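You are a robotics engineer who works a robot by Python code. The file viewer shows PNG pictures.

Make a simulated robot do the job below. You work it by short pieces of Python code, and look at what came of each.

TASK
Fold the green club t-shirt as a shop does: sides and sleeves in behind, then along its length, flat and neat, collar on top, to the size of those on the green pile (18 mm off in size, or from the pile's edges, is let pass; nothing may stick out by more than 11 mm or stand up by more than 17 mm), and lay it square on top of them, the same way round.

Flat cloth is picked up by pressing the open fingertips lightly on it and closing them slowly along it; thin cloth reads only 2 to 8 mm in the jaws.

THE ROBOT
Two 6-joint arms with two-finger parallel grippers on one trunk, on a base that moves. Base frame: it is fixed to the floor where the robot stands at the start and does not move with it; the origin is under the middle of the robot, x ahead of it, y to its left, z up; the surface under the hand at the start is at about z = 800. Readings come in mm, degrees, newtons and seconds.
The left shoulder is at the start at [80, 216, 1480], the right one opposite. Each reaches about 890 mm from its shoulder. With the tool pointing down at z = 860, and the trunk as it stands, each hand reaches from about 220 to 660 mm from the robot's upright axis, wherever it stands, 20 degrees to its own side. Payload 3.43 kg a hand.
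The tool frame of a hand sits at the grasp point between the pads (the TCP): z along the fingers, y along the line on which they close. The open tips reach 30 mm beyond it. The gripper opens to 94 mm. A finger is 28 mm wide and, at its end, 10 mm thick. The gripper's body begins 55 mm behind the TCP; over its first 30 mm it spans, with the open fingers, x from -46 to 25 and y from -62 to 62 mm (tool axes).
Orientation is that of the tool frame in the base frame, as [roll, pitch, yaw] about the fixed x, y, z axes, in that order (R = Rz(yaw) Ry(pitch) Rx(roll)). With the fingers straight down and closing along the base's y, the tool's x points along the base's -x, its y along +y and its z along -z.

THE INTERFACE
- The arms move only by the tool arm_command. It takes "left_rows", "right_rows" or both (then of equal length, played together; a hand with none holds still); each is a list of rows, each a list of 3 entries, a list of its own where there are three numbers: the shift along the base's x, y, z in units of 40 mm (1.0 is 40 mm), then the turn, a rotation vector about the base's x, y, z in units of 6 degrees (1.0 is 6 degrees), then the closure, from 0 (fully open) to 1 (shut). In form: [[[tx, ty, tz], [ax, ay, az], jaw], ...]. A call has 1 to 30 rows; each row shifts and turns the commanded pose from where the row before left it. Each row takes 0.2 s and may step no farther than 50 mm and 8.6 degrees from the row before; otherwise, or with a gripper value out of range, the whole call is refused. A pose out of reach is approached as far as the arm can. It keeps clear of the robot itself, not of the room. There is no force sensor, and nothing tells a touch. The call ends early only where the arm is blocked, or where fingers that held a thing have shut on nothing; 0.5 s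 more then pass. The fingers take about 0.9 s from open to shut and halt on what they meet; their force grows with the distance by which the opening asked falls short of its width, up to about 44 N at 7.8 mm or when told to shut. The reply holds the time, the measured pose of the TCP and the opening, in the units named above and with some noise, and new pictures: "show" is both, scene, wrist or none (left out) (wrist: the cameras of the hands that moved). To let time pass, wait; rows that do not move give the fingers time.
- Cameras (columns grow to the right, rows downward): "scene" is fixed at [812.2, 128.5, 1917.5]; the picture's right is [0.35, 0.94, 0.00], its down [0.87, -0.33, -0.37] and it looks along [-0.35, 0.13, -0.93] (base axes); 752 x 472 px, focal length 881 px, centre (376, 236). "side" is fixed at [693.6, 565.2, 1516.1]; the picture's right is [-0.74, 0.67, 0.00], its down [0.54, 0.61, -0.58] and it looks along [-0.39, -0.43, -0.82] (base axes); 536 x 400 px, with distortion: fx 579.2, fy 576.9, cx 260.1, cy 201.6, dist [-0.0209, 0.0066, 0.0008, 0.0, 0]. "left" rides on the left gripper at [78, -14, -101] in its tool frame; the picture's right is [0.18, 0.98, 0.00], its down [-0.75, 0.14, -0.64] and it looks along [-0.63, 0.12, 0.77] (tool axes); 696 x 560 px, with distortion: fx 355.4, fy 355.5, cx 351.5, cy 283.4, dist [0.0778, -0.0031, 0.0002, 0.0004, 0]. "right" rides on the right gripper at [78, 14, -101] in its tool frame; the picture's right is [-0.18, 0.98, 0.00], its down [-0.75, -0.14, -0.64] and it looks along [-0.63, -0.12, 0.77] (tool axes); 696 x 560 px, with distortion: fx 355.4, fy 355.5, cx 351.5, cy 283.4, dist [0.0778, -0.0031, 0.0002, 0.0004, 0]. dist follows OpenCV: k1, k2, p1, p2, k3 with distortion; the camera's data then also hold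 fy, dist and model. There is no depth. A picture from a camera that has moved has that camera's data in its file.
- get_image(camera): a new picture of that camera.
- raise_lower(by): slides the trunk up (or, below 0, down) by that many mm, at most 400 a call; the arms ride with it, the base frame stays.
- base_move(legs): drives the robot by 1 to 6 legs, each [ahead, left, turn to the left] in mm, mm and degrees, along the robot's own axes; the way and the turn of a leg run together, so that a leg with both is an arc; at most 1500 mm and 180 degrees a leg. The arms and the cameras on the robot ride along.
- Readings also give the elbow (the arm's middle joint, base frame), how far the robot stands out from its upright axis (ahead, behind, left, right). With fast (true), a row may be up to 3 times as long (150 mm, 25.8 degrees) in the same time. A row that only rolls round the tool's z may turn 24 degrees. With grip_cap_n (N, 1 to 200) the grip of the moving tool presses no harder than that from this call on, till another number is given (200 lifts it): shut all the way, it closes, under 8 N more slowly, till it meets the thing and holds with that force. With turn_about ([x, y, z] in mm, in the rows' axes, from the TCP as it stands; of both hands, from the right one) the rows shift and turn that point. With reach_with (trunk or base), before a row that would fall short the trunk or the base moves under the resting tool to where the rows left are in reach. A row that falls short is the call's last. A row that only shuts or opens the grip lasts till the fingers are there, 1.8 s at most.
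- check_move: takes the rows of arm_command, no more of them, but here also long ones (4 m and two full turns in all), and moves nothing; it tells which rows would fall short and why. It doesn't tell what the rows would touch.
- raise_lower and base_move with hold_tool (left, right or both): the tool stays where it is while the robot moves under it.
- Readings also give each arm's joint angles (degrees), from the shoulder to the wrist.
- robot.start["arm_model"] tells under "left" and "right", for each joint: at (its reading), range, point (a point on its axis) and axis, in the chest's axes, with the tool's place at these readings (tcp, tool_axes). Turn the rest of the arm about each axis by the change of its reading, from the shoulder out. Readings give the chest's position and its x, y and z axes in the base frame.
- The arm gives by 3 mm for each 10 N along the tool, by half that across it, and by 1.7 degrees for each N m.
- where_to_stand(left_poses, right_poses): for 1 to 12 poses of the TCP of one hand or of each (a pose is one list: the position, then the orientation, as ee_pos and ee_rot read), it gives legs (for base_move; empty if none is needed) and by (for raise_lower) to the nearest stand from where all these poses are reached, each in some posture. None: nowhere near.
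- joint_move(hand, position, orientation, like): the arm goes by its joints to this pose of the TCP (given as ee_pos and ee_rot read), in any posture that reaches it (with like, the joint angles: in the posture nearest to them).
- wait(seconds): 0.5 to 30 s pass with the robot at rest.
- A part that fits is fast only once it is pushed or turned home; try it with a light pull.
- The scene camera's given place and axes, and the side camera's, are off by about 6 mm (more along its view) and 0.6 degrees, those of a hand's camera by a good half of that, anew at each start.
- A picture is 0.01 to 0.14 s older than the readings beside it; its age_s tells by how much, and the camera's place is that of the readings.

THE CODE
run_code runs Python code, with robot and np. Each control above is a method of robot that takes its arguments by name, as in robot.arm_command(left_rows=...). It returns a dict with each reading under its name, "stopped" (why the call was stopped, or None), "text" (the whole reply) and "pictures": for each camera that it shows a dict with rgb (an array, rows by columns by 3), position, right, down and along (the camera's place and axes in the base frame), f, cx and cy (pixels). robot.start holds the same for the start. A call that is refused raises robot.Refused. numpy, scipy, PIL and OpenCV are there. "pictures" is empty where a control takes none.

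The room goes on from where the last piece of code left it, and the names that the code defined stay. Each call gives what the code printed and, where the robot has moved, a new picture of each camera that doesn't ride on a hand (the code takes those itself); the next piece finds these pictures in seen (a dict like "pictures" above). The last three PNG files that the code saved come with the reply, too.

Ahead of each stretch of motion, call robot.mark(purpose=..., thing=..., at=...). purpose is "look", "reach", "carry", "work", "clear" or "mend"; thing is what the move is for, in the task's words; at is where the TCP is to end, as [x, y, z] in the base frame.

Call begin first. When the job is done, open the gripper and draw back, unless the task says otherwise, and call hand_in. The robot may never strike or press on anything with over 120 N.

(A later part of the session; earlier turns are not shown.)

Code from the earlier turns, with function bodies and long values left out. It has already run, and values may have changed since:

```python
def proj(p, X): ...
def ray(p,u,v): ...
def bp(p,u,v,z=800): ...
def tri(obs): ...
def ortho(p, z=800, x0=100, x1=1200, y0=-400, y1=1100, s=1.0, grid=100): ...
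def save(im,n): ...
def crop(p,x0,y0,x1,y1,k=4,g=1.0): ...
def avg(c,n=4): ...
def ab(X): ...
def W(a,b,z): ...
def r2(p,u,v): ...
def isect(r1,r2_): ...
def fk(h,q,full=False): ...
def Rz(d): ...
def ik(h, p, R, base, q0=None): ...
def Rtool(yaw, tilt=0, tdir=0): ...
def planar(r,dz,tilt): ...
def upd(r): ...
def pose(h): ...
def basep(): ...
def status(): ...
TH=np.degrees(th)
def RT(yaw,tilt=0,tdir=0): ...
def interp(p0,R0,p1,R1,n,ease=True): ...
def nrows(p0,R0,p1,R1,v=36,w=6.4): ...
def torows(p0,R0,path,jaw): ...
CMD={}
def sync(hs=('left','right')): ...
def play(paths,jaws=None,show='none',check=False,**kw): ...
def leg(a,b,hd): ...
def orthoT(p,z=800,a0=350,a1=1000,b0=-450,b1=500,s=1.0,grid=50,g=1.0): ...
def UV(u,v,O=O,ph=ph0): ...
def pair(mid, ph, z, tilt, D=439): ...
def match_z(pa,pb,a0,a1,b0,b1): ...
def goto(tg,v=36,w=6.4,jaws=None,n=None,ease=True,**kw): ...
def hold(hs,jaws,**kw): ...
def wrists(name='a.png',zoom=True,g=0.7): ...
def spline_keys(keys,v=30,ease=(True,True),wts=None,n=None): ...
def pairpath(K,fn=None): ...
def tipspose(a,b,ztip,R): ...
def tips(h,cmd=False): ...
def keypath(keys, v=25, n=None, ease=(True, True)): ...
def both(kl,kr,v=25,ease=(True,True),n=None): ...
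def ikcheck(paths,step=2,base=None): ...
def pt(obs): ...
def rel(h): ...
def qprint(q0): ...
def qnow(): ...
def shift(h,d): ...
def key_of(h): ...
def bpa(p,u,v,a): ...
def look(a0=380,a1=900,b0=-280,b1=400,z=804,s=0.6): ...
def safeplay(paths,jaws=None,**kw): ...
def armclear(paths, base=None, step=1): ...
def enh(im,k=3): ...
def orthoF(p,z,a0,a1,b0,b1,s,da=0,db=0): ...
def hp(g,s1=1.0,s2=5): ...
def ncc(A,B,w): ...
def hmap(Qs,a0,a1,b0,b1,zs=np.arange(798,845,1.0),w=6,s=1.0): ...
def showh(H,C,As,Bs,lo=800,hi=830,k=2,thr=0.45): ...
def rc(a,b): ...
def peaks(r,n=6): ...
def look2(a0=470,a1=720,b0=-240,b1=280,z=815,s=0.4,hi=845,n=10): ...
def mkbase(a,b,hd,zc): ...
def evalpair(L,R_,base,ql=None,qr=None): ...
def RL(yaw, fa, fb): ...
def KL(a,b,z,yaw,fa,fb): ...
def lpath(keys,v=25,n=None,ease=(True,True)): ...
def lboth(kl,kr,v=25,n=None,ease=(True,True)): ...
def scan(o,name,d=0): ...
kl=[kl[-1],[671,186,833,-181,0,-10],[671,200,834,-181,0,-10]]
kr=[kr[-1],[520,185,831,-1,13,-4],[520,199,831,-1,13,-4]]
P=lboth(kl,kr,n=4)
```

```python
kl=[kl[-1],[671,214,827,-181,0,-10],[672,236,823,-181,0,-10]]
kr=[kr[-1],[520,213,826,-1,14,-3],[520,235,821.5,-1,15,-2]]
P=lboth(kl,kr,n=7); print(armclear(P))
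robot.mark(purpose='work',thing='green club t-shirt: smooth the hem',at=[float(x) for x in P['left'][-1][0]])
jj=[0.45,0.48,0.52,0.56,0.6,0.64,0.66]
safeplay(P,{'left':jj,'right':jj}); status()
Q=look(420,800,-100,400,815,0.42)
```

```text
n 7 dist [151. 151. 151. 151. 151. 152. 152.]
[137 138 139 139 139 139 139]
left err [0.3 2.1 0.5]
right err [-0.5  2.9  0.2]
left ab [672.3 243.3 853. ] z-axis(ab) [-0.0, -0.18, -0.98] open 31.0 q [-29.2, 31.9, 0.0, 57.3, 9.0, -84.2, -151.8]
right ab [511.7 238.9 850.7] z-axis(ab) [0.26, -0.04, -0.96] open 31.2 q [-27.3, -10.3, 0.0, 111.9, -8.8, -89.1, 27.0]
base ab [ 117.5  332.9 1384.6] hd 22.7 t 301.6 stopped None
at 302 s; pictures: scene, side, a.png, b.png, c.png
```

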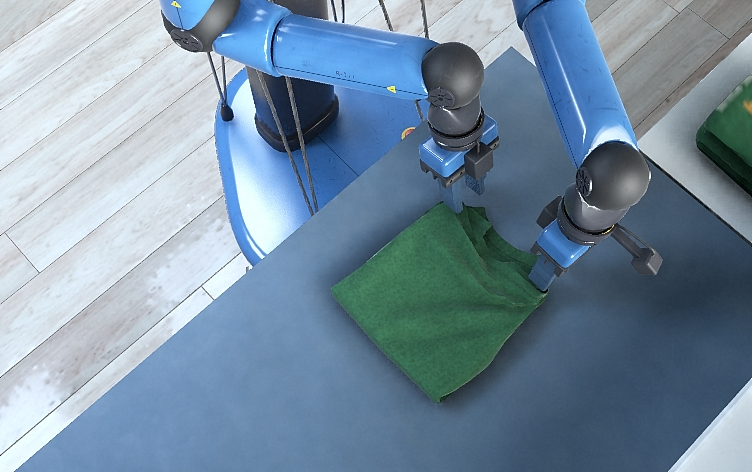

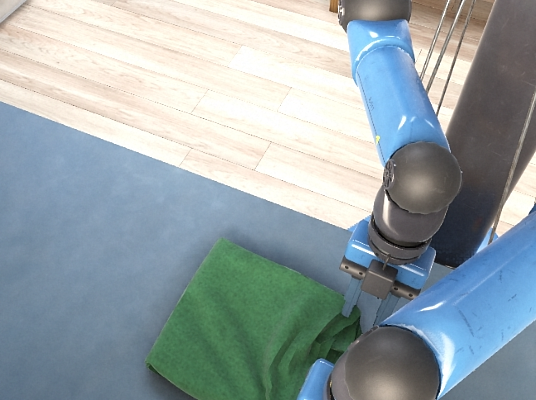

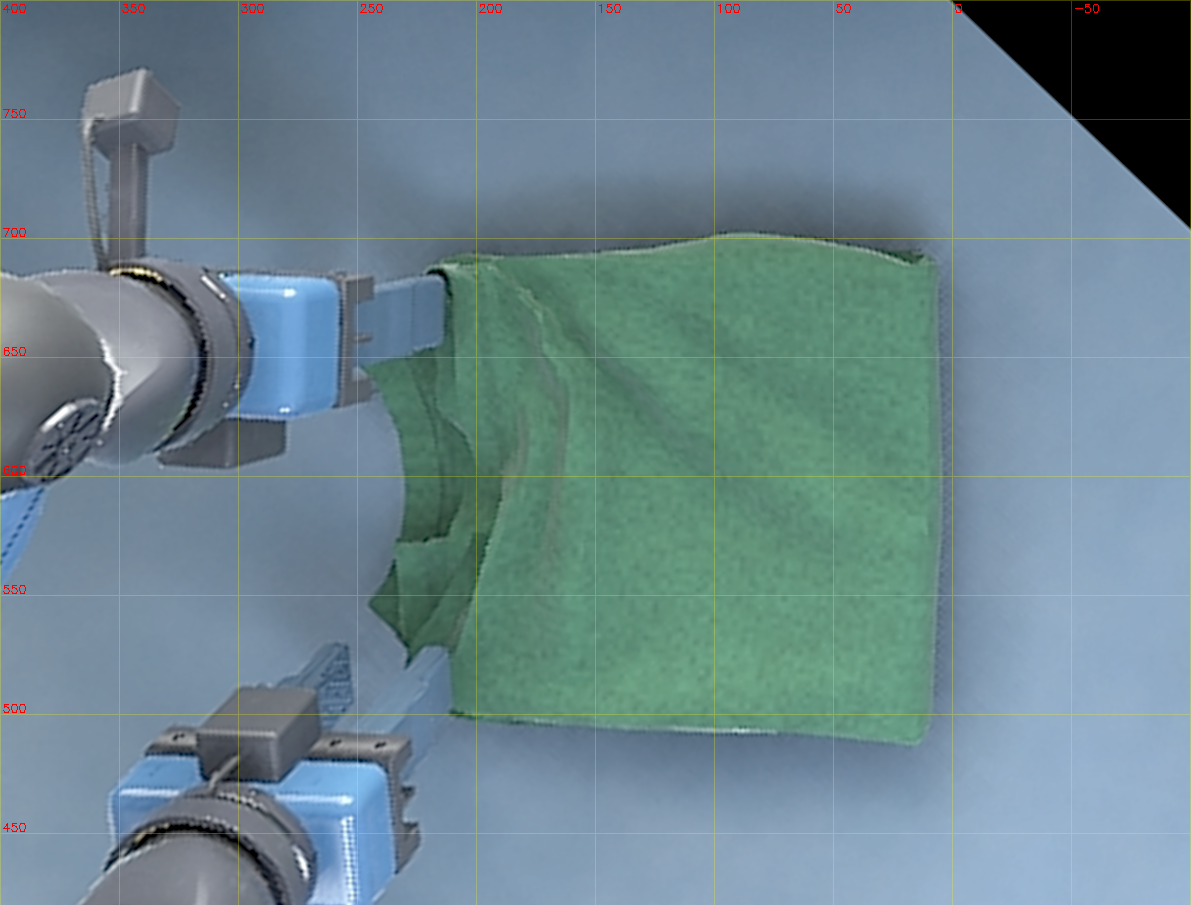

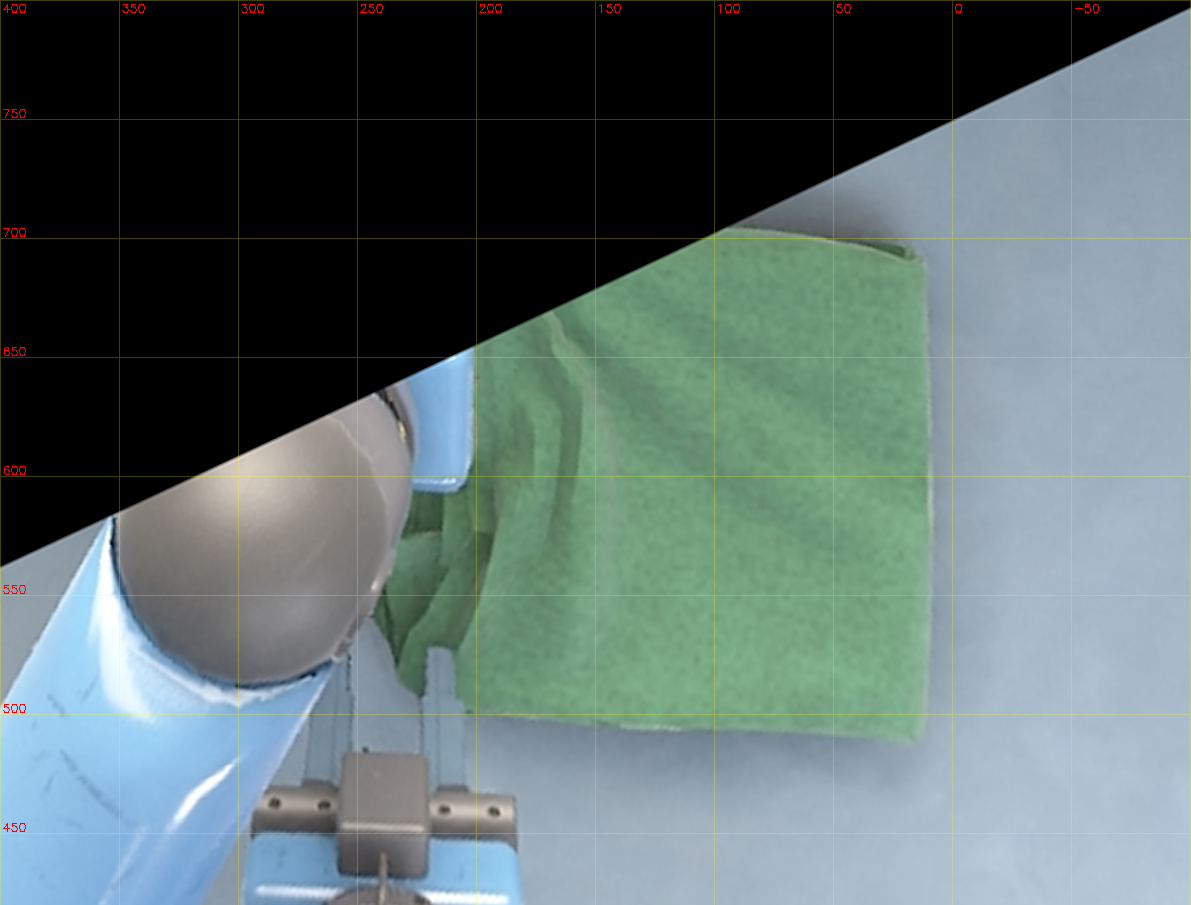

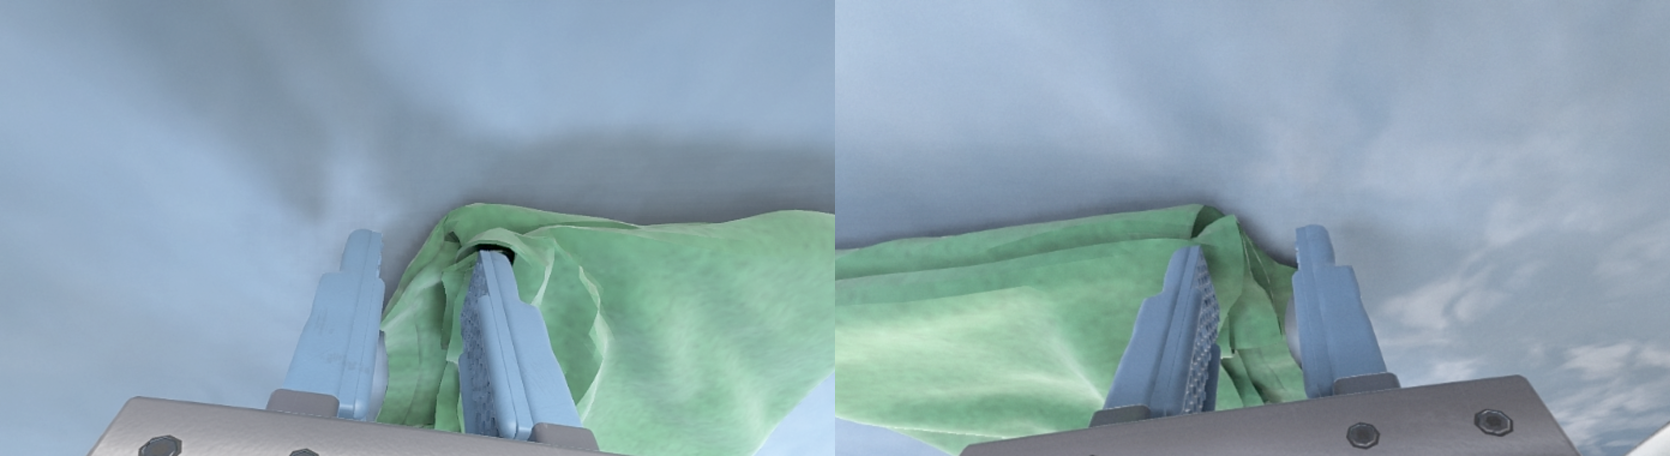

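```python
Q=look2(470,720,-20,280,825,0.3,hi=855)
save(np.hstack([crop(Q['left'],260,120,560,330,2.6,0.75),crop(Q['right'],200,120,500,330,2.6,0.75)]),'c.png')
```

```text
at 302 s; pictures: a.png, b.png, c.png
```

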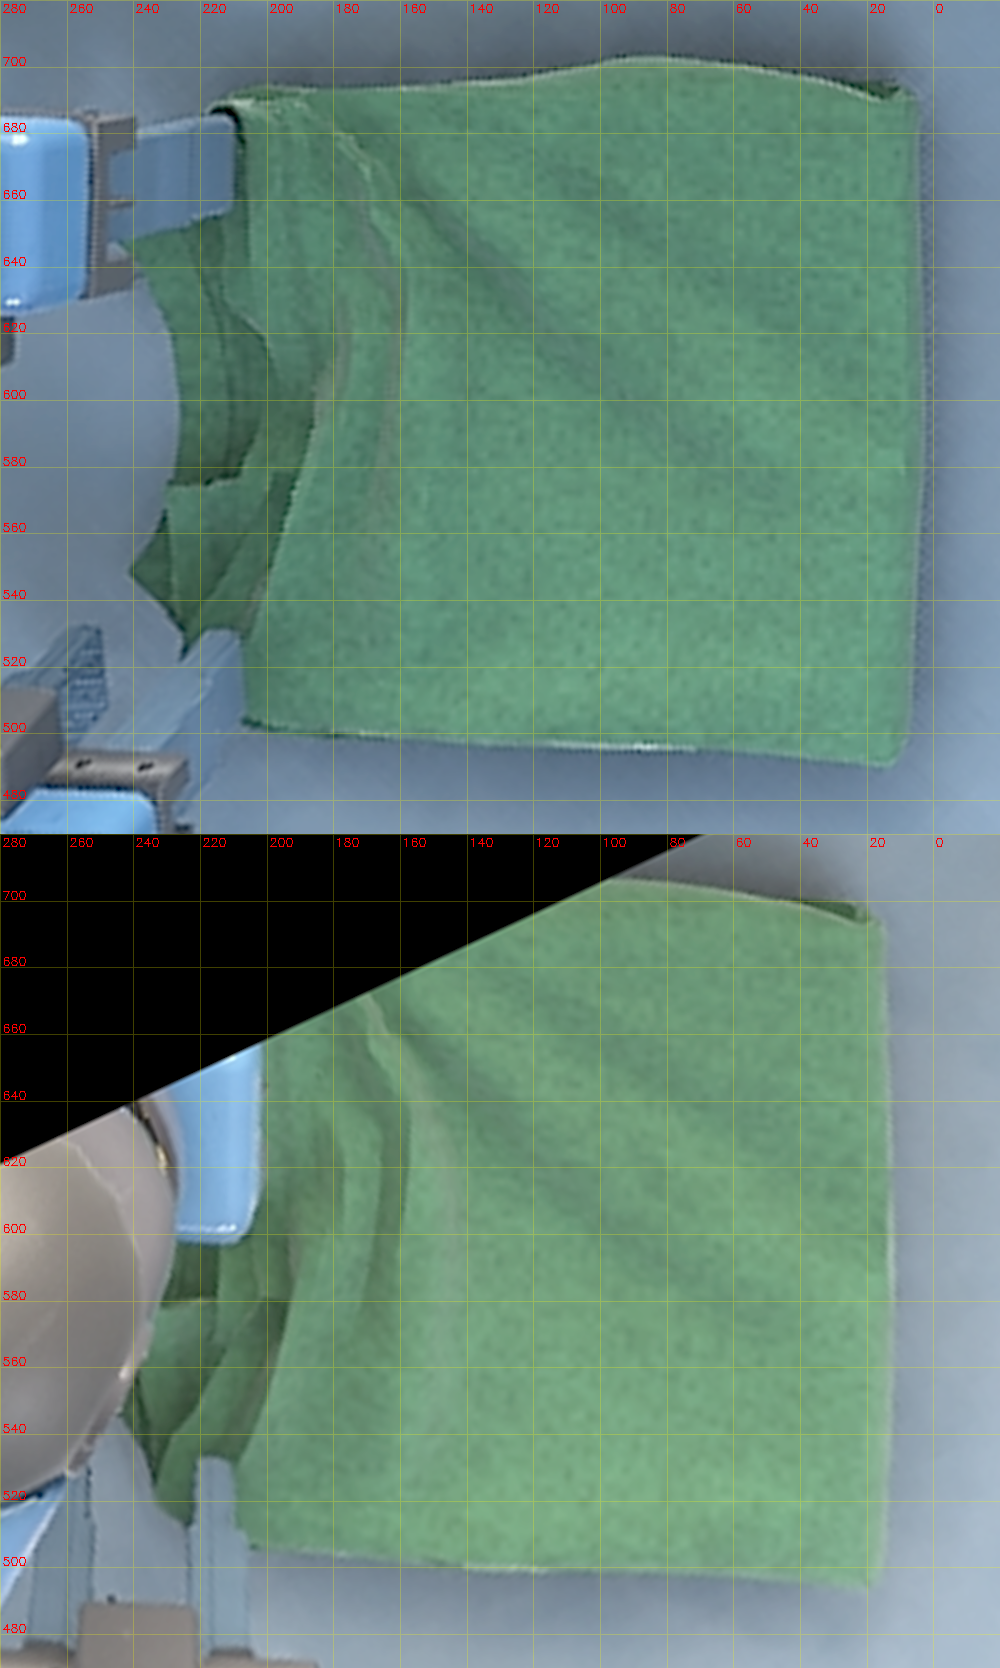

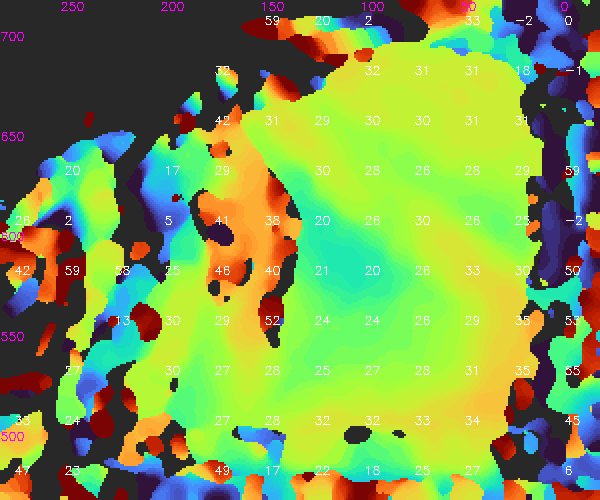

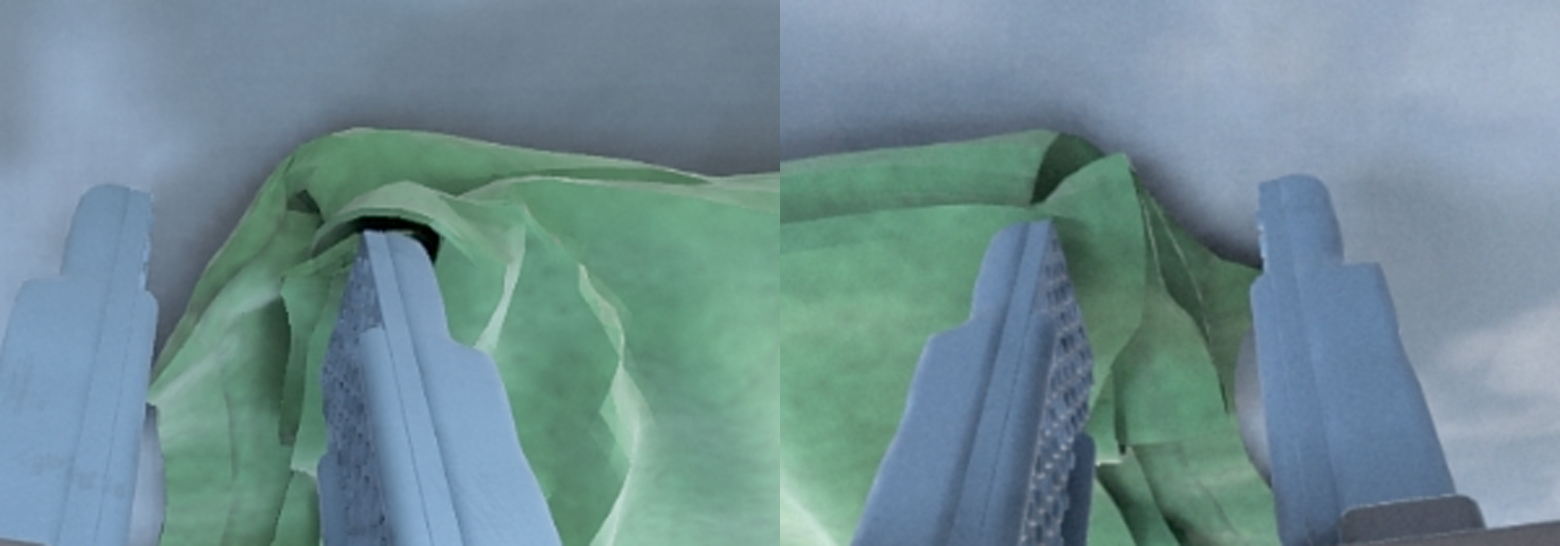

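```python
for pn,rn in((0,5),(3,5),(6,5),(9,5)):
    tg={'left':KL(673,226,803,-180,0,5),'right':KL(516,226,803,0,pn,rn)}
    P={h:interp(*CMD[h],*tg[h],5,True) for h in tg}
    print(pn,armclear(P)[-1],robot.check_move(**{h+'_rows':torows(*CMD[h],P[h],0.4) for h in P})['text'][:150]); 
ikcheck(P,5)
for zc in (1385,1440,1500,1560):
    base=mkbase(119,635,0,zc)
    for (a,z) in((590,1095),(660,1070),(750,985),(830,900),(900,890)):
        ok=[]
        for t in range(0,60,5):
            q,e,_=ik('left',*KL(a,635+78,z,-90,t,0),base,[-15,20,0,90,0,-90,-75])
            if e<0.5 and q[3]<145 and q[3]>15 and q[5]>-113: ok.append(t)
        print(zc,(a,z),ok[:1],ok[-1:],end=' | ')
    print()
```

```text
0 106 every row is in reach
3 115 every row is in reach
6 124 every row is in reach
9 133 every row is in reach
left maxerr 0.0 qmin [ -35.6   34.6    0.    23.2   -4.2  -82.8 -150.7] qmax [ -30.5   48.4    0.    52.1    6.7  -74.6 -143. ]
right maxerr 0.0 qmin [-24.7 -10.1   0.  108.4  -6.7 -88.9  17.6] qmax [-17.7  -9.4   0.  111.2   2.1 -88.6  24.7]
1385 (590, 1095) [40] [55] | 1385 (660, 1070) [30] [55] | 1385 (750, 985) [0] [55] | 1385 (830, 900) [5] [55] | 1385 (900, 890) [25] [55] | 
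1440 (590, 1095) [30] [55] | 1440 (660, 1070) [20] [55] | 1440 (750, 985) [0] [55] | 1440 (830, 900) [10] [55] | 1440 (900, 890) [40] [55] | 
1500 (590, 1095) [20] [55] | 1500 (660, 1070) [10] [55] | 1500 (750, 985) [0] [55] | 1500 (830, 900) [20] [55] | 1500 (900, 890) [] [] | 
1560 (590, 1095) [10] [55] | 1560 (660, 1070) [0] [55] | 1560 (750, 985) [0] [55] | 1560 (830, 900) [] [] | 1560 (900, 890) [] [] |
at 302 s; pictures: scene, side
```

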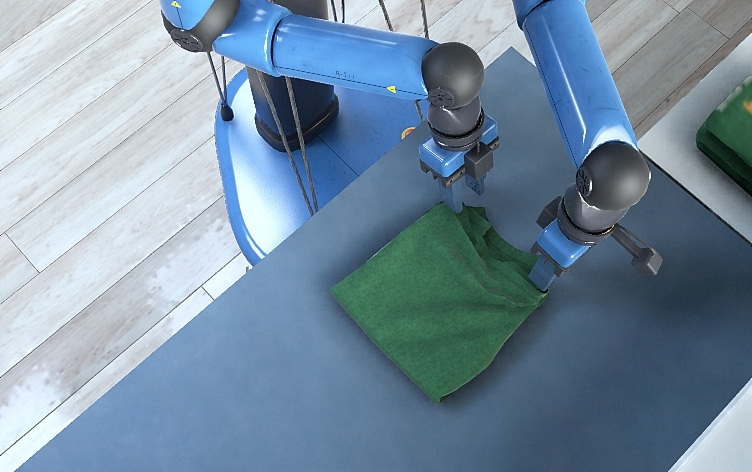

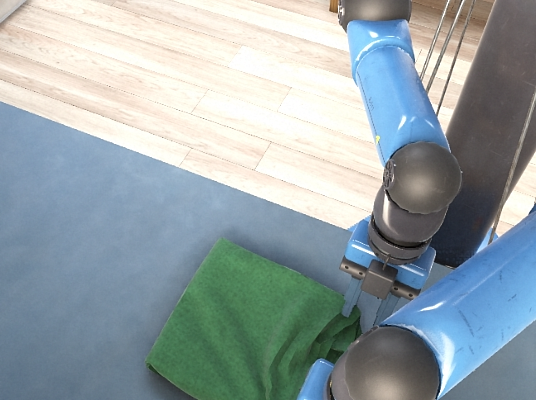

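```python
kl=[kl[-1],[672,232,836,-181,0,-6],[672,217,838,-180,0,0],[672,217,822,-180,0,3],[672,226,818,-180,0,4.5],[672,227,803,-180,0,5]]
kr=[kr[-1],[519,233,832,-1,13,-1],[517,227,835,0,8,2],[516,226,826,0,5,4],[516,226,818,0,3.5,5],[516,226,803.2,0,3,5]]
P=lboth(kl,kr,v=9); ikcheck(P,1); print(armclear(P))
robot.mark(purpose='reach',thing='shoulders of the folded green club t-shirt',at=[float(x) for x in P['left'][-1][0]])
n=len(P['left']); jj=[0.66,0.6,0.5,0.42]+[0.383]*(n-4)
safeplay(P,{'left':jj,'right':jj}); status(); print(tips('left'),tips('right'))
Q=look2(470,720,-20,280,825,0.3,hi=855)
save(np.hstack([crop(Q['left'],200,120,540,330,2.4,0.75),crop(Q['right'],170,120,510,330,2.4,0.75)]),'c.png')
```

```text
n 11 dist [152. 153. 153. 154. 155. 156. 156. 156. 156. 156. 156.]
left maxerr 0.0 qmin [ -35.6   33.6    0.    25.2   -4.2  -86.3 -151.4] qmax [ -29.9   47.5    0.    55.1    8.1  -75.6 -143.1]
right maxerr 0.0 qmin [-25.7  -9.9   0.  105.3  -8.  -97.7  16.6] qmax [-16.4  -5.7   0.  113.1   4.  -89.5  25.6]
[137 133 127 119 113 109 108 110 111 112 114]
left err [0.1 1.2 7. ]
right err [-0.8  2.6  6.8]
left ab [672.1 225.6 839.9] z-axis(ab) [0.01, 0.07, -1.0] open 58.0 q [-35.1, 43.5, 0.0, 34.1, -3.4, -79.8, -143.5]
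right ab [513.6 225.9 839.8] z-axis(ab) [0.06, 0.08, -1.0] open 57.6 q [-17.5, -5.9, 0.0, 106.5, 3.4, -96.1, 17.2]
base ab [ 117.5  332.9 1385.1] hd 22.7 t 304.0 stopped None
[672.3 227.7 810. ] [515.4 228.3 809.9]
at 304 s; pictures: scene, side, a.png, b.png, c.png
```

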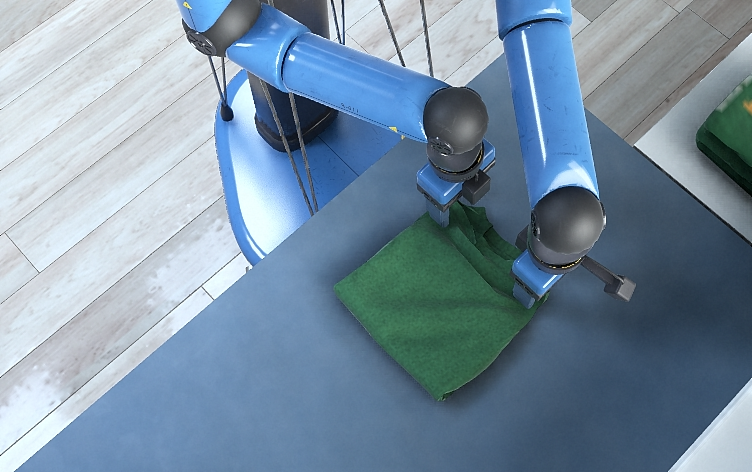

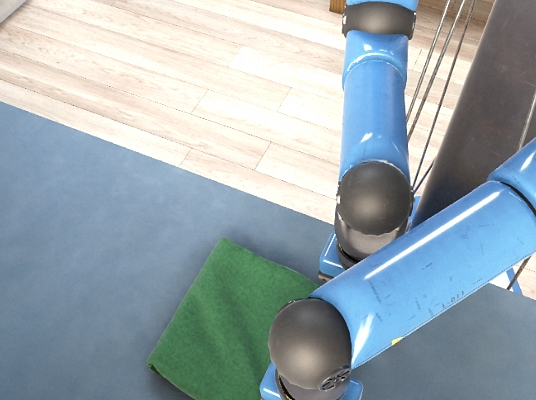

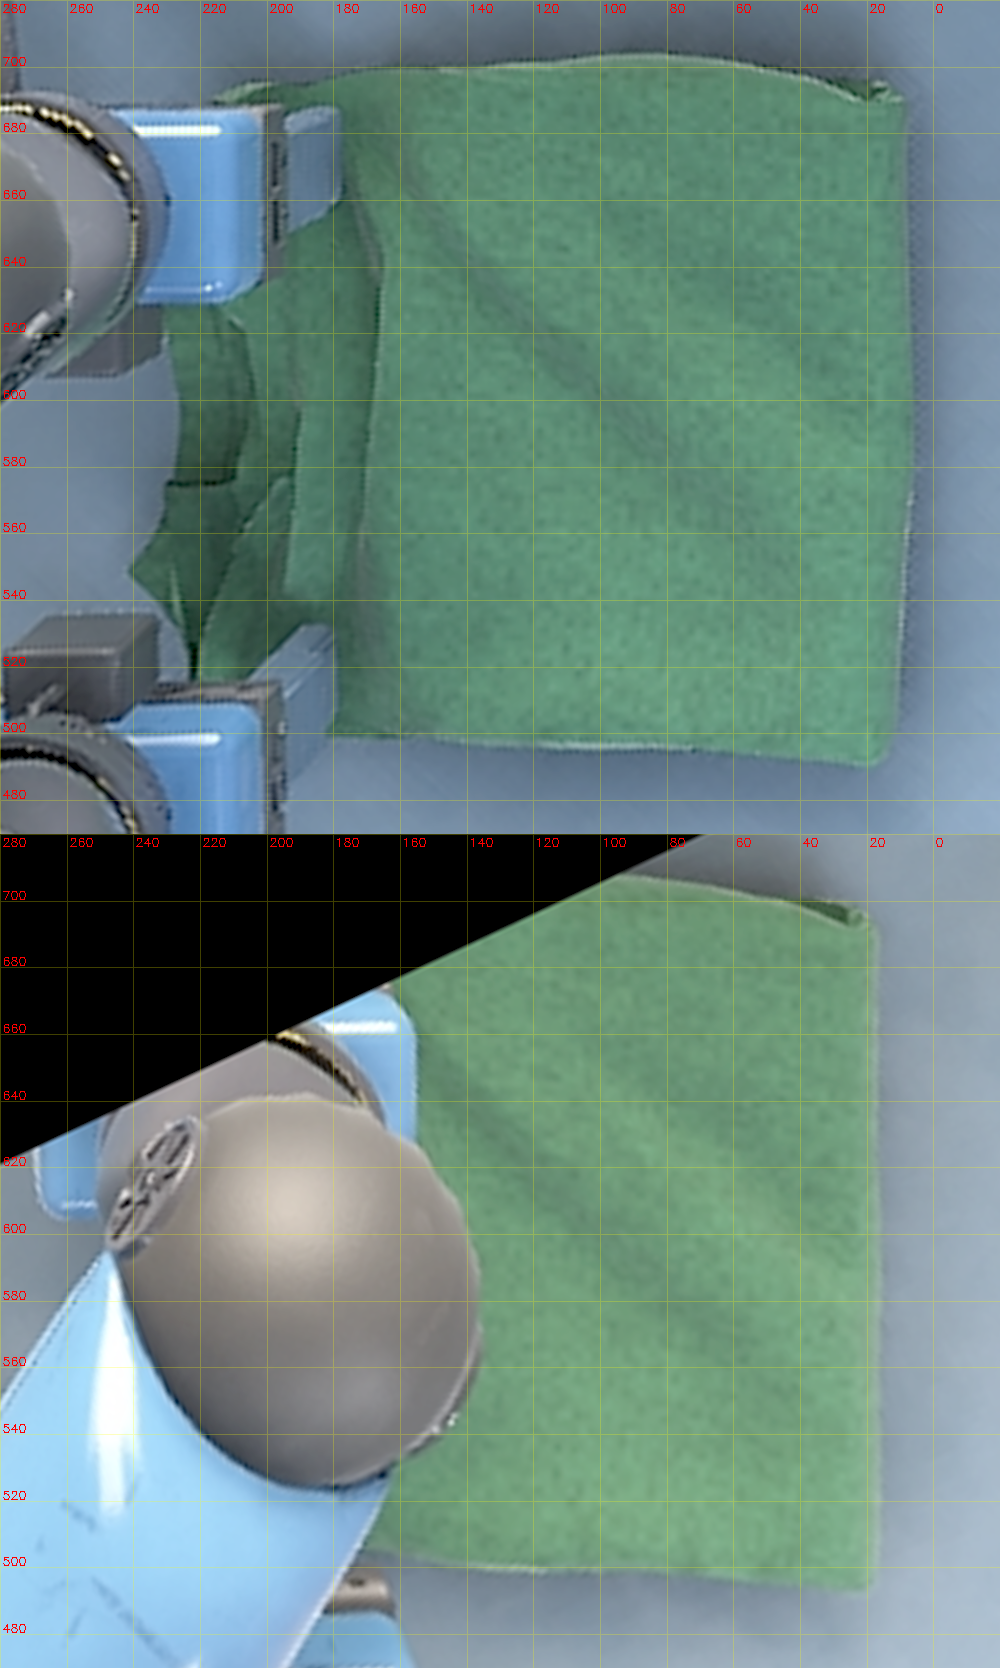

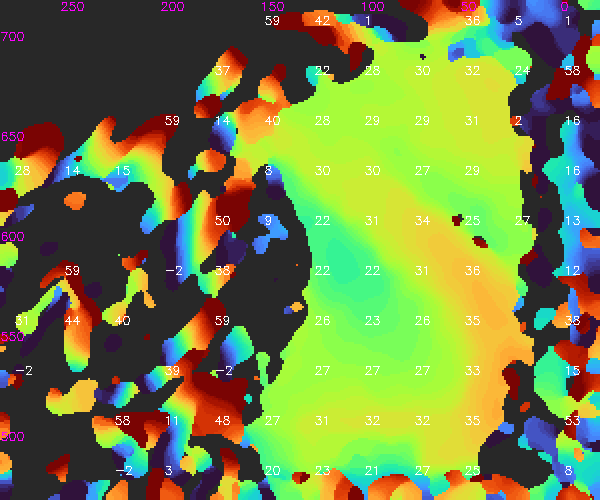

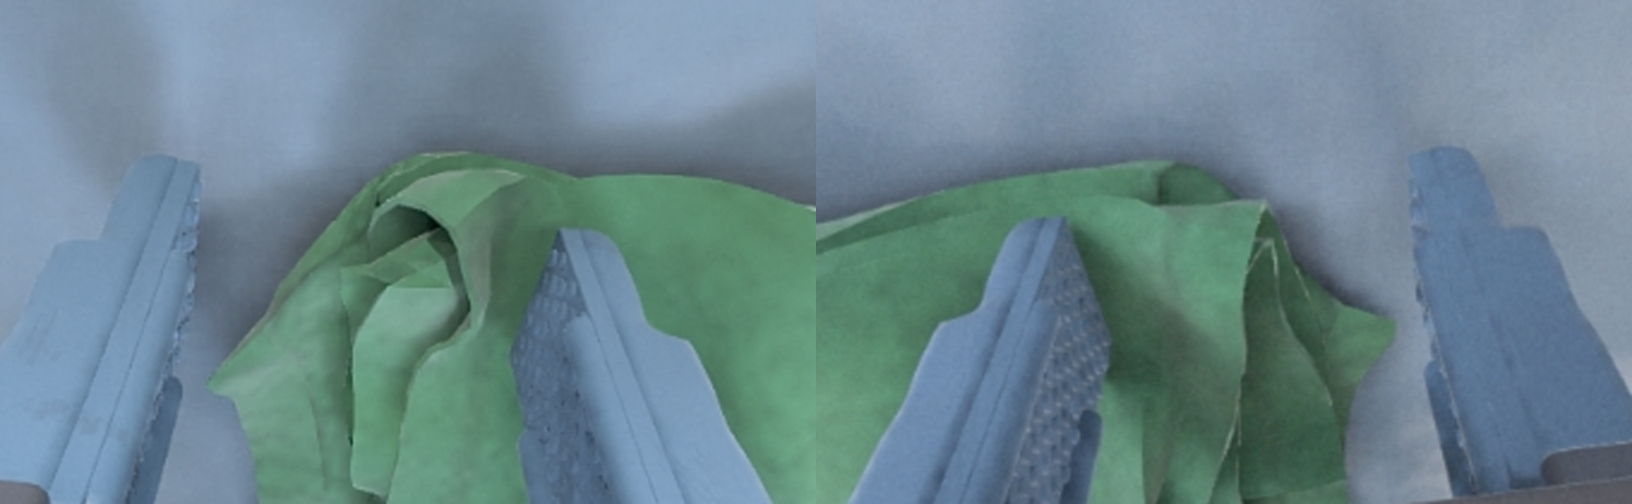

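```python
tg={'left':KL(672,227,810,-180,1,7),'right':KL(516,226,810,0,3,7)}
P={h:interp(*CMD[h],*tg[h],2,True) for h in tg}; ikcheck(P,1)
safeplay(P)
upd(robot.raise_lower(by=-65,hold_tool='both')); sync(); status(); print(tips('left'),tips('right'))
for op,rl in((58,10),(44,12.5),(30,16.5),(10,17)):
    zc=812.3-op/2*np.sin(np.radians(rl))-1.5
    tg={'left':KL(672,227,zc,-180,1,rl),'right':KL(516,226,zc,0,2,rl)}
    P={h:[tg[h]] for h in tg}; print(op,rl,round(zc,1),armclear(P)); ikcheck(P,1)
```

```text
left maxerr 0.0 qmin [ -36.4   46.9    0.    26.2   -6.3  -77.7 -142.4] qmax [ -36.    47.2    0.    27.3   -5.3  -76.6 -141.8]
right maxerr 0.0 qmin [-15.7  -6.    0.  105.9   5.  -95.9  15.5] qmax [-14.9  -5.9   0.  106.6   6.  -95.5  16.1]
left err [0.7 0.8 2.4]
right err [-0.4  2.2  2.6]
left ab [671.7 224.5 842.7] z-axis(ab) [0.02, 0.11, -0.99] open 58.1 q [-36.1, 39.9, 0.0, 53.0, -5.8, -95.9, -143.6]
right ab [514.  224.5 842.3] z-axis(ab) [0.05, 0.12, -0.99] open 57.4 q [-16.0, -4.5, 0.0, 117.1, 5.9, -107.9, 17.3]
base ab [ 117.5  332.9 1321.7] hd 22.7 t 306.5 stopped None
[672.2 227.8 812.9] [515.5 228.  812.5]
58 10 805.8 [101]
left maxerr 0.0 qmin [ -37.4   43.7    0.    44.3   -8.5  -93.3 -142.5] qmax [ -37.4   43.7    0.    44.3   -8.5  -93.3 -142.5]
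right maxerr 0.0 qmin [ -12.6   -4.4    0.   115.4    9.7 -106.7   15.5] qmax [ -12.6   -4.4    0.   115.4    9.7 -106.7   15.5]
44 12.5 806.0 [103]
left maxerr 0.0 qmin [ -38.1   45.7    0.    40.2  -10.4  -92.9 -141.5] qmax [ -38.1   45.7    0.    40.2  -10.4  -92.9 -141.5]
right maxerr 0.0 qmin [ -10.9   -4.8    0.   115.5   12.4 -106.    14.5] qmax [ -10.9   -4.8    0.   115.5   12.4 -106.    14.5]
30 16.5 806.5 [108]
left maxerr 0.0 qmin [ -39.3   49.9    0.    31.3  -13.3  -91.1 -139.6] qmax [ -39.3   49.9    0.    31.3  -13.3  -91.1 -139.6]
right maxerr 0.0 qmin [  -8.    -5.3    0.   115.3   16.6 -105.1   12.8] qmax [  -8.    -5.3    0.   115.3   16.6 -105.1   12.8]
10 17 809.3 [108]
left maxerr 0.0 qmin [ -39.4   50.2    0.    31.1  -13.6  -91.6 -139.5] qmax [ -39.4   50.2    0.    31.1  -13.6  -91.6 -139.5]
right maxerr 0.0 qmin [  -7.7   -5.2    0.   115.7   17.2 -105.5   12.8] qmax [  -7.7   -5.2    0.   115.7   17.2 -105.5   12.8]
at 307 s; pictures: scene, side
```

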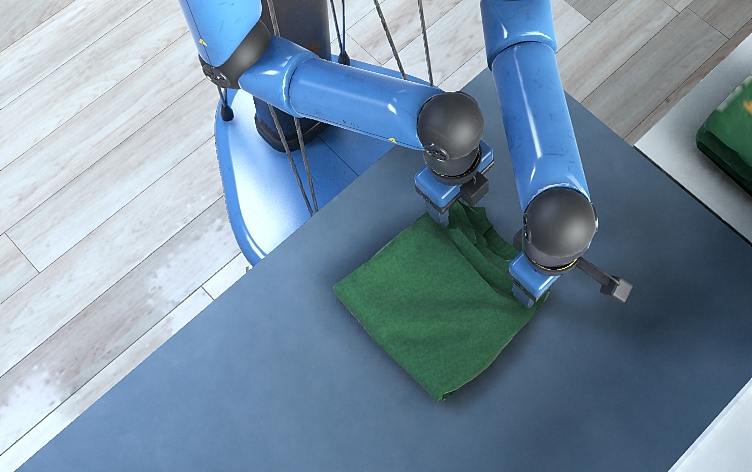

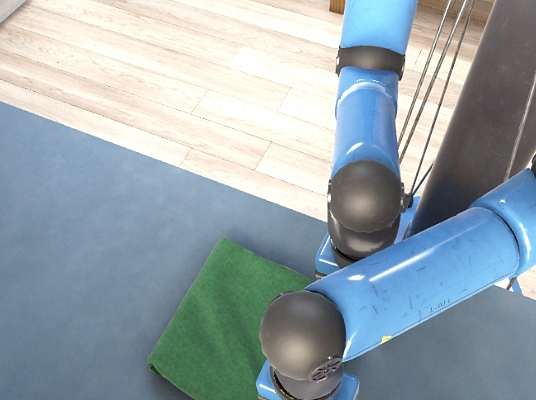

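```python
tg={'left':KL(672,227,805.4,-180,2,13),'right':KL(516,226,805.6,0,4,13)}
P={h:interp(*CMD[h],*tg[h],3,True) for h in tg}; ikcheck(P,1); print(armclear(P))
safeplay(P); print(tips('left'),tips('right')); status()
Q={c:avg(c,2) for c in ['left','right']}
save(np.hstack([crop(Q['left'],200,120,540,330,2.4,0.75),crop(Q['right'],170,120,510,330,2.4,0.75)]),'c.png')
```

```text
left maxerr 0.0 qmin [ -38.5   42.     0.    41.   -11.4  -94.5 -143.1] qmax [ -36.9   45.1    0.    48.5   -7.4  -92.8 -141.1]
right maxerr 0.0 qmin [ -14.2   -6.1    0.   116.6    7.8 -106.7   14.2] qmax [ -10.8   -4.7    0.   116.7   12.4 -103.8   16.4]
[102 104 106]
left err [-0.  -0.4  9.3]
right err [-1.2  1.5  8.9]
[672.2 226.3 814.6] [515.2 227.  814.5]
left ab [670.9 219.9 843.9] z-axis(ab) [0.04, 0.21, -0.98] open 57.4 q [-38.3, 43.8, 0.0, 44.9, -11.1, -94.7, -141.2]
right ab [512.7 220.8 843.7] z-axis(ab) [0.08, 0.21, -0.97] open 56.8 q [-11.9, -6.2, 0.0, 118.0, 11.3, -104.7, 14.9]
base ab [ 117.4  333.1 1322.2] hd 22.7 t 307.5 stopped None
at 308 s; pictures: scene, side, c.png
```

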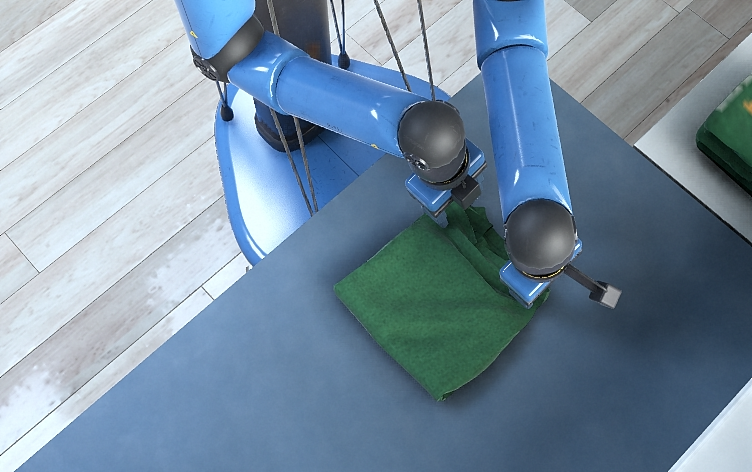

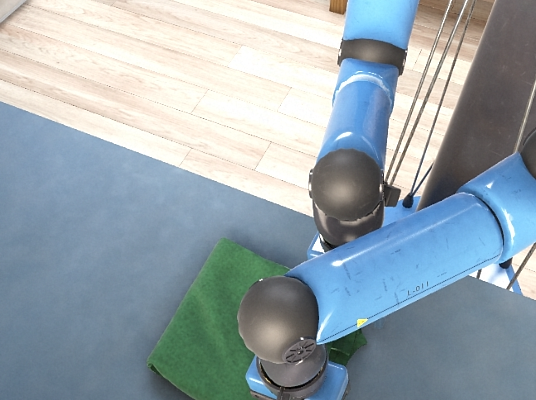

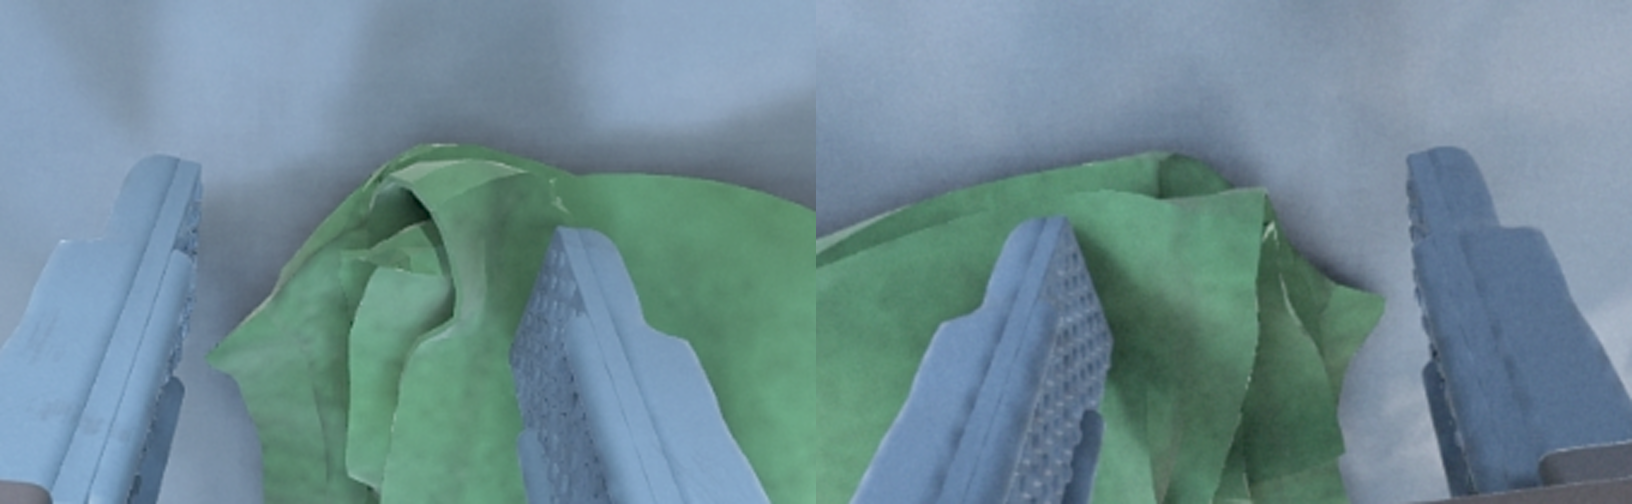

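```python
tg={'left':KL(672,227,818,-180,1,-4),'right':KL(516,226,818.5,0,9,-2)}
P={h:interp(*CMD[h],*tg[h],4,True) for h in tg}; ikcheck(P,1); print(armclear(P))
b2=mkbase(117.5,423,0,1321)
for rl in(-4,-7,-13):
    d,o=evalpair(KL(672,227,805,-180,1,rl),KL(516,226,805,0,3,rl),b2); print(rl,round(d),np.round(o['left'][0]),o['left'][1],np.round(o['right'][0]))
robot.mark(purpose='mend',thing='shoulders of the folded green club t-shirt: set the fingers anew',at=[float(x) for x in tg['left'][0]])
safeplay(P)
upd(robot.base_move(legs=[leg(117.5,423,TH)],hold_tool='both')); sync(); status(); print(tips('left'),tips('right'))
Q=look2(470,720,-20,280,825,0.3,hi=855)
save(np.hstack([crop(Q['left'],200,120,540,330,2.4,0.75),crop(Q['right'],170,120,510,330,2.4,0.75)]),'c.png')
```

```text
left maxerr 0.0 qmin [ -37.4   35.5    0.    46.5   -8.7  -94.4 -146.7] qmax [ -32.7   42.6    0.    61.8    2.8  -93.6 -142.5]
right maxerr 0.0 qmin [ -22.8   -6.2    0.   117.4   -5.5 -105.8   15.5] qmax [ -13.1   -5.8    0.   119.2    8.9 -103.9   20.7]
[108 108 110 111]
-4 111 [ -40.   51.    0.   30.    2.  -78. -140.] 3.197075650035134e-13 [  -7.   -6.    0.  117.   -5. -109.    5.]
-7 108 [ -39.   48.    0.   36.    5.  -79. -142.] 3.225129460835155e-13 [  -9.   -6.    0.  117.   -8. -109.    6.]
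-13 102 [ -37.   43.    0.   44.   10.  -79. -144.] 1.2856808581868753e-13 [ -13.   -5.    0.  116.  -14. -110.    8.]
left err [ 0.2  0.8 -1.6]
right err [ 0.4  0.2 -1.3]
left ab [671.3 225.8 845.3] z-axis(ab) [0.02, -0.06, -1.0] open 58.1 q [-40.2, 48.3, 0.0, 37.8, 1.9, -83.0, -139.8]
right ab [511.4 223.2 846. ] z-axis(ab) [0.16, -0.03, -0.99] open 57.6 q [-5.6, -10.3, 0.0, 123.2, -2.4, -103.9, 4.3]
base ab [ 124.   418.7 1321.8] hd 22.6 t 311.2 stopped None
[671.9 224.1 815.4] [516.2 222.4 816.4]
at 311 s; pictures: scene, side, a.png, b.png, c.png
```

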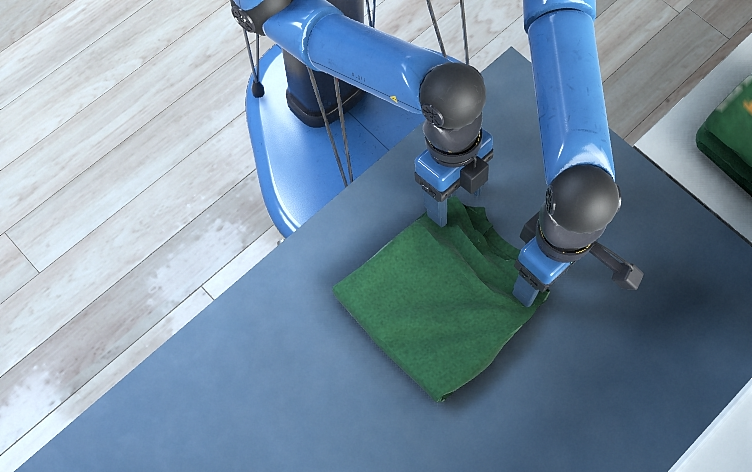

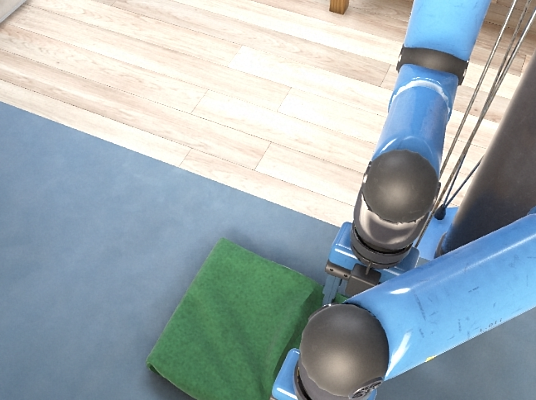

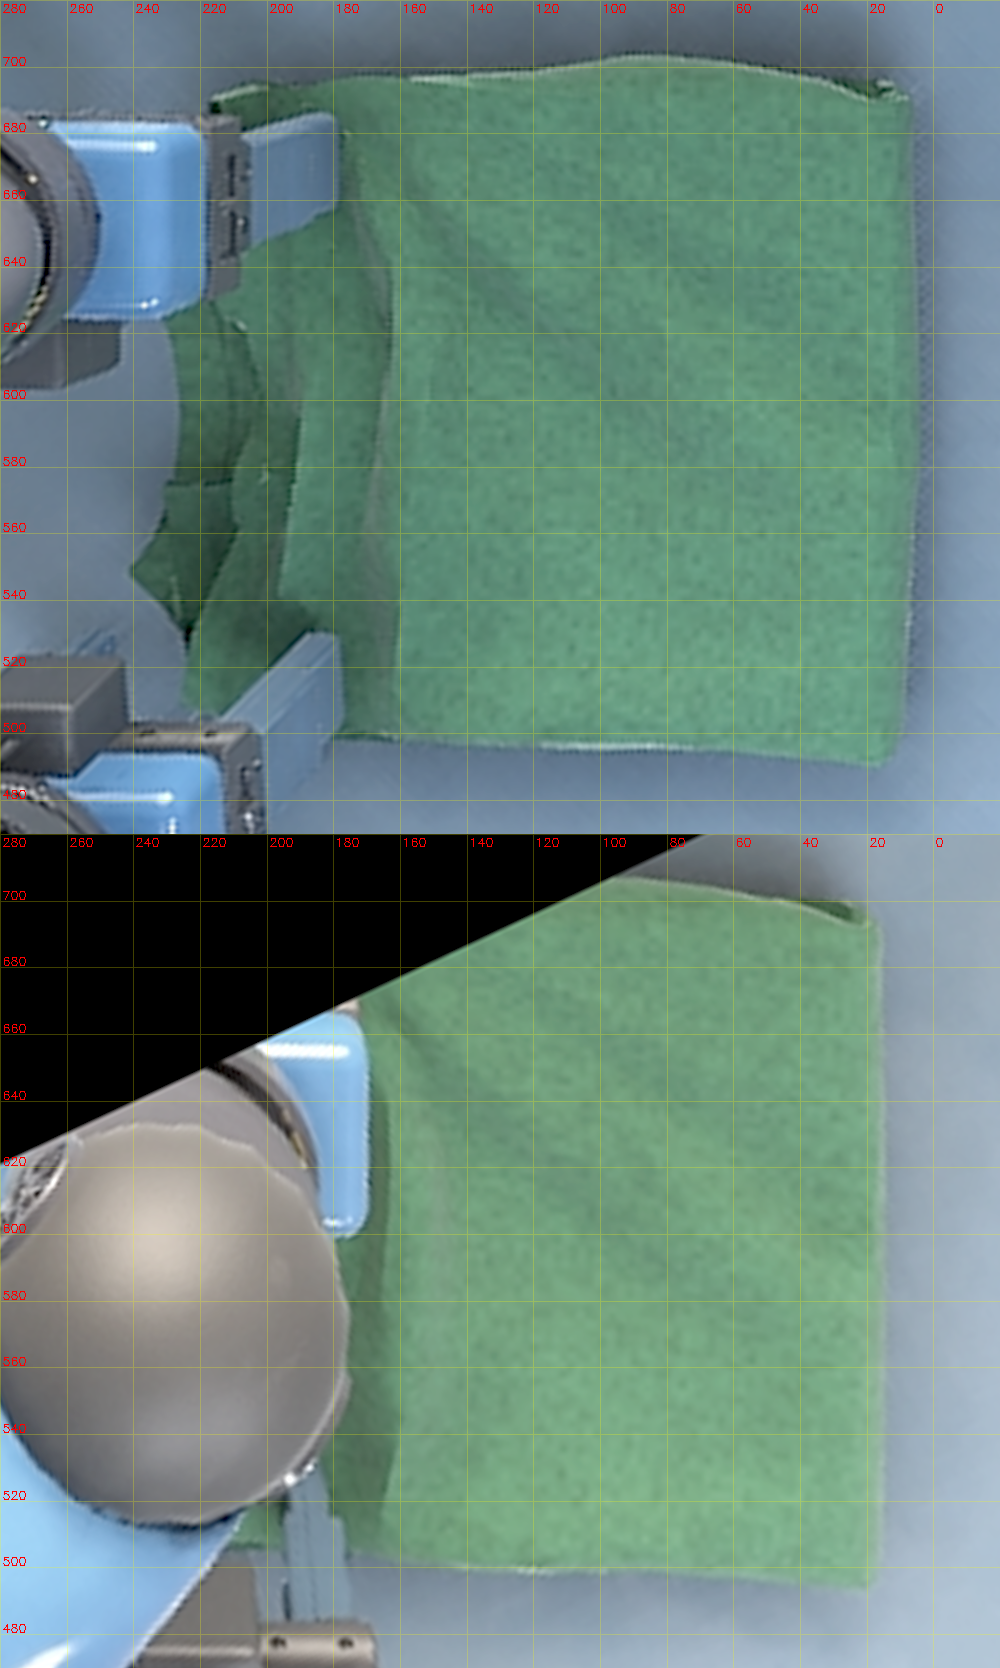

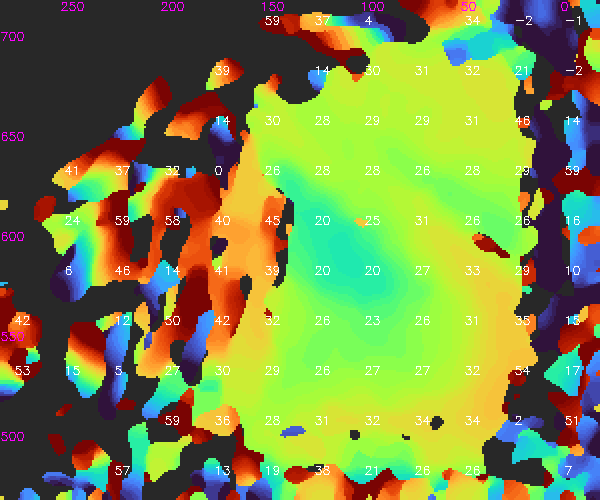

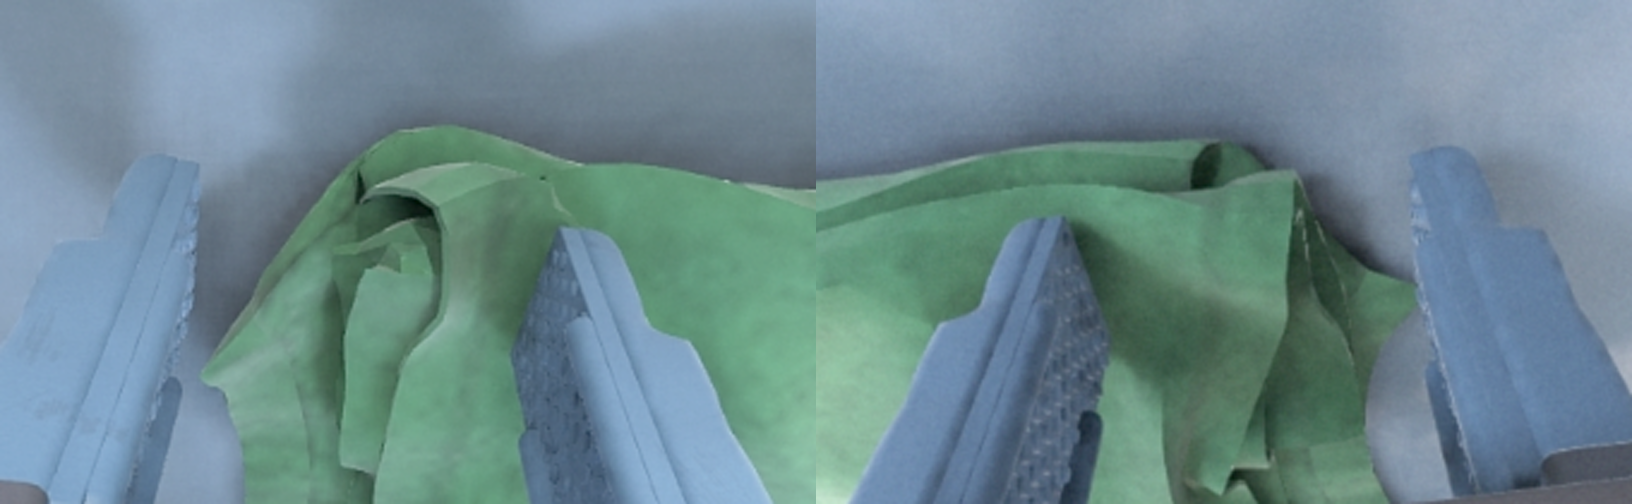

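```python
tg={'left':KL(672,226,803.2,-180,1,-7),'right':KL(516,225,803.6,0,5,-7)}
P={h:interp(*CMD[h],*tg[h],3,True) for h in tg}; ikcheck(P,1); print(armclear(P))
robot.mark(purpose='reach',thing='shoulders of the folded green club t-shirt',at=[float(x) for x in tg['left'][0]])
safeplay(P); print(tips('left'),tips('right')); status()
Q={c:avg(c,2) for c in ['left','right']}
save(np.hstack([crop(Q['left'],200,120,540,330,2.4,0.75),crop(Q['right'],170,120,510,330,2.4,0.75)]),'c.png')
```

```text
left maxerr 0.0 qmin [ -39.9   45.3    0.    39.4    2.7  -82.7 -141.2] qmax [ -39.    47.1    0.    41.     4.8  -81.1 -140.2]
right maxerr 0.0 qmin [ -10.3   -9.7    0.   118.6   -8.1 -106.9    5.3] qmax [  -7.2   -7.8    0.   122.1   -4.2 -104.7    7.3]
[127 119 113]
left err [-0.1  0.   1.8]
right err [-0.2  0.2  2.5]
[672.  225.8 805.1] [516.  225.2 806.2]
left ab [671.4 229.7 834.8] z-axis(ab) [0.02, -0.13, -0.99] open 58.3 q [-38.9, 45.6, 0.0, 40.8, 5.1, -80.8, -141.5]
right ab [513.2 228.8 835.8] z-axis(ab) [0.09, -0.12, -0.99] open 57.4 q [-10.0, -7.6, 0.0, 118.8, -8.2, -107.0, 7.0]
base ab [ 124.   418.8 1322. ] hd 22.6 t 312.2 stopped None
at 312 s; pictures: scene, side, c.png
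```

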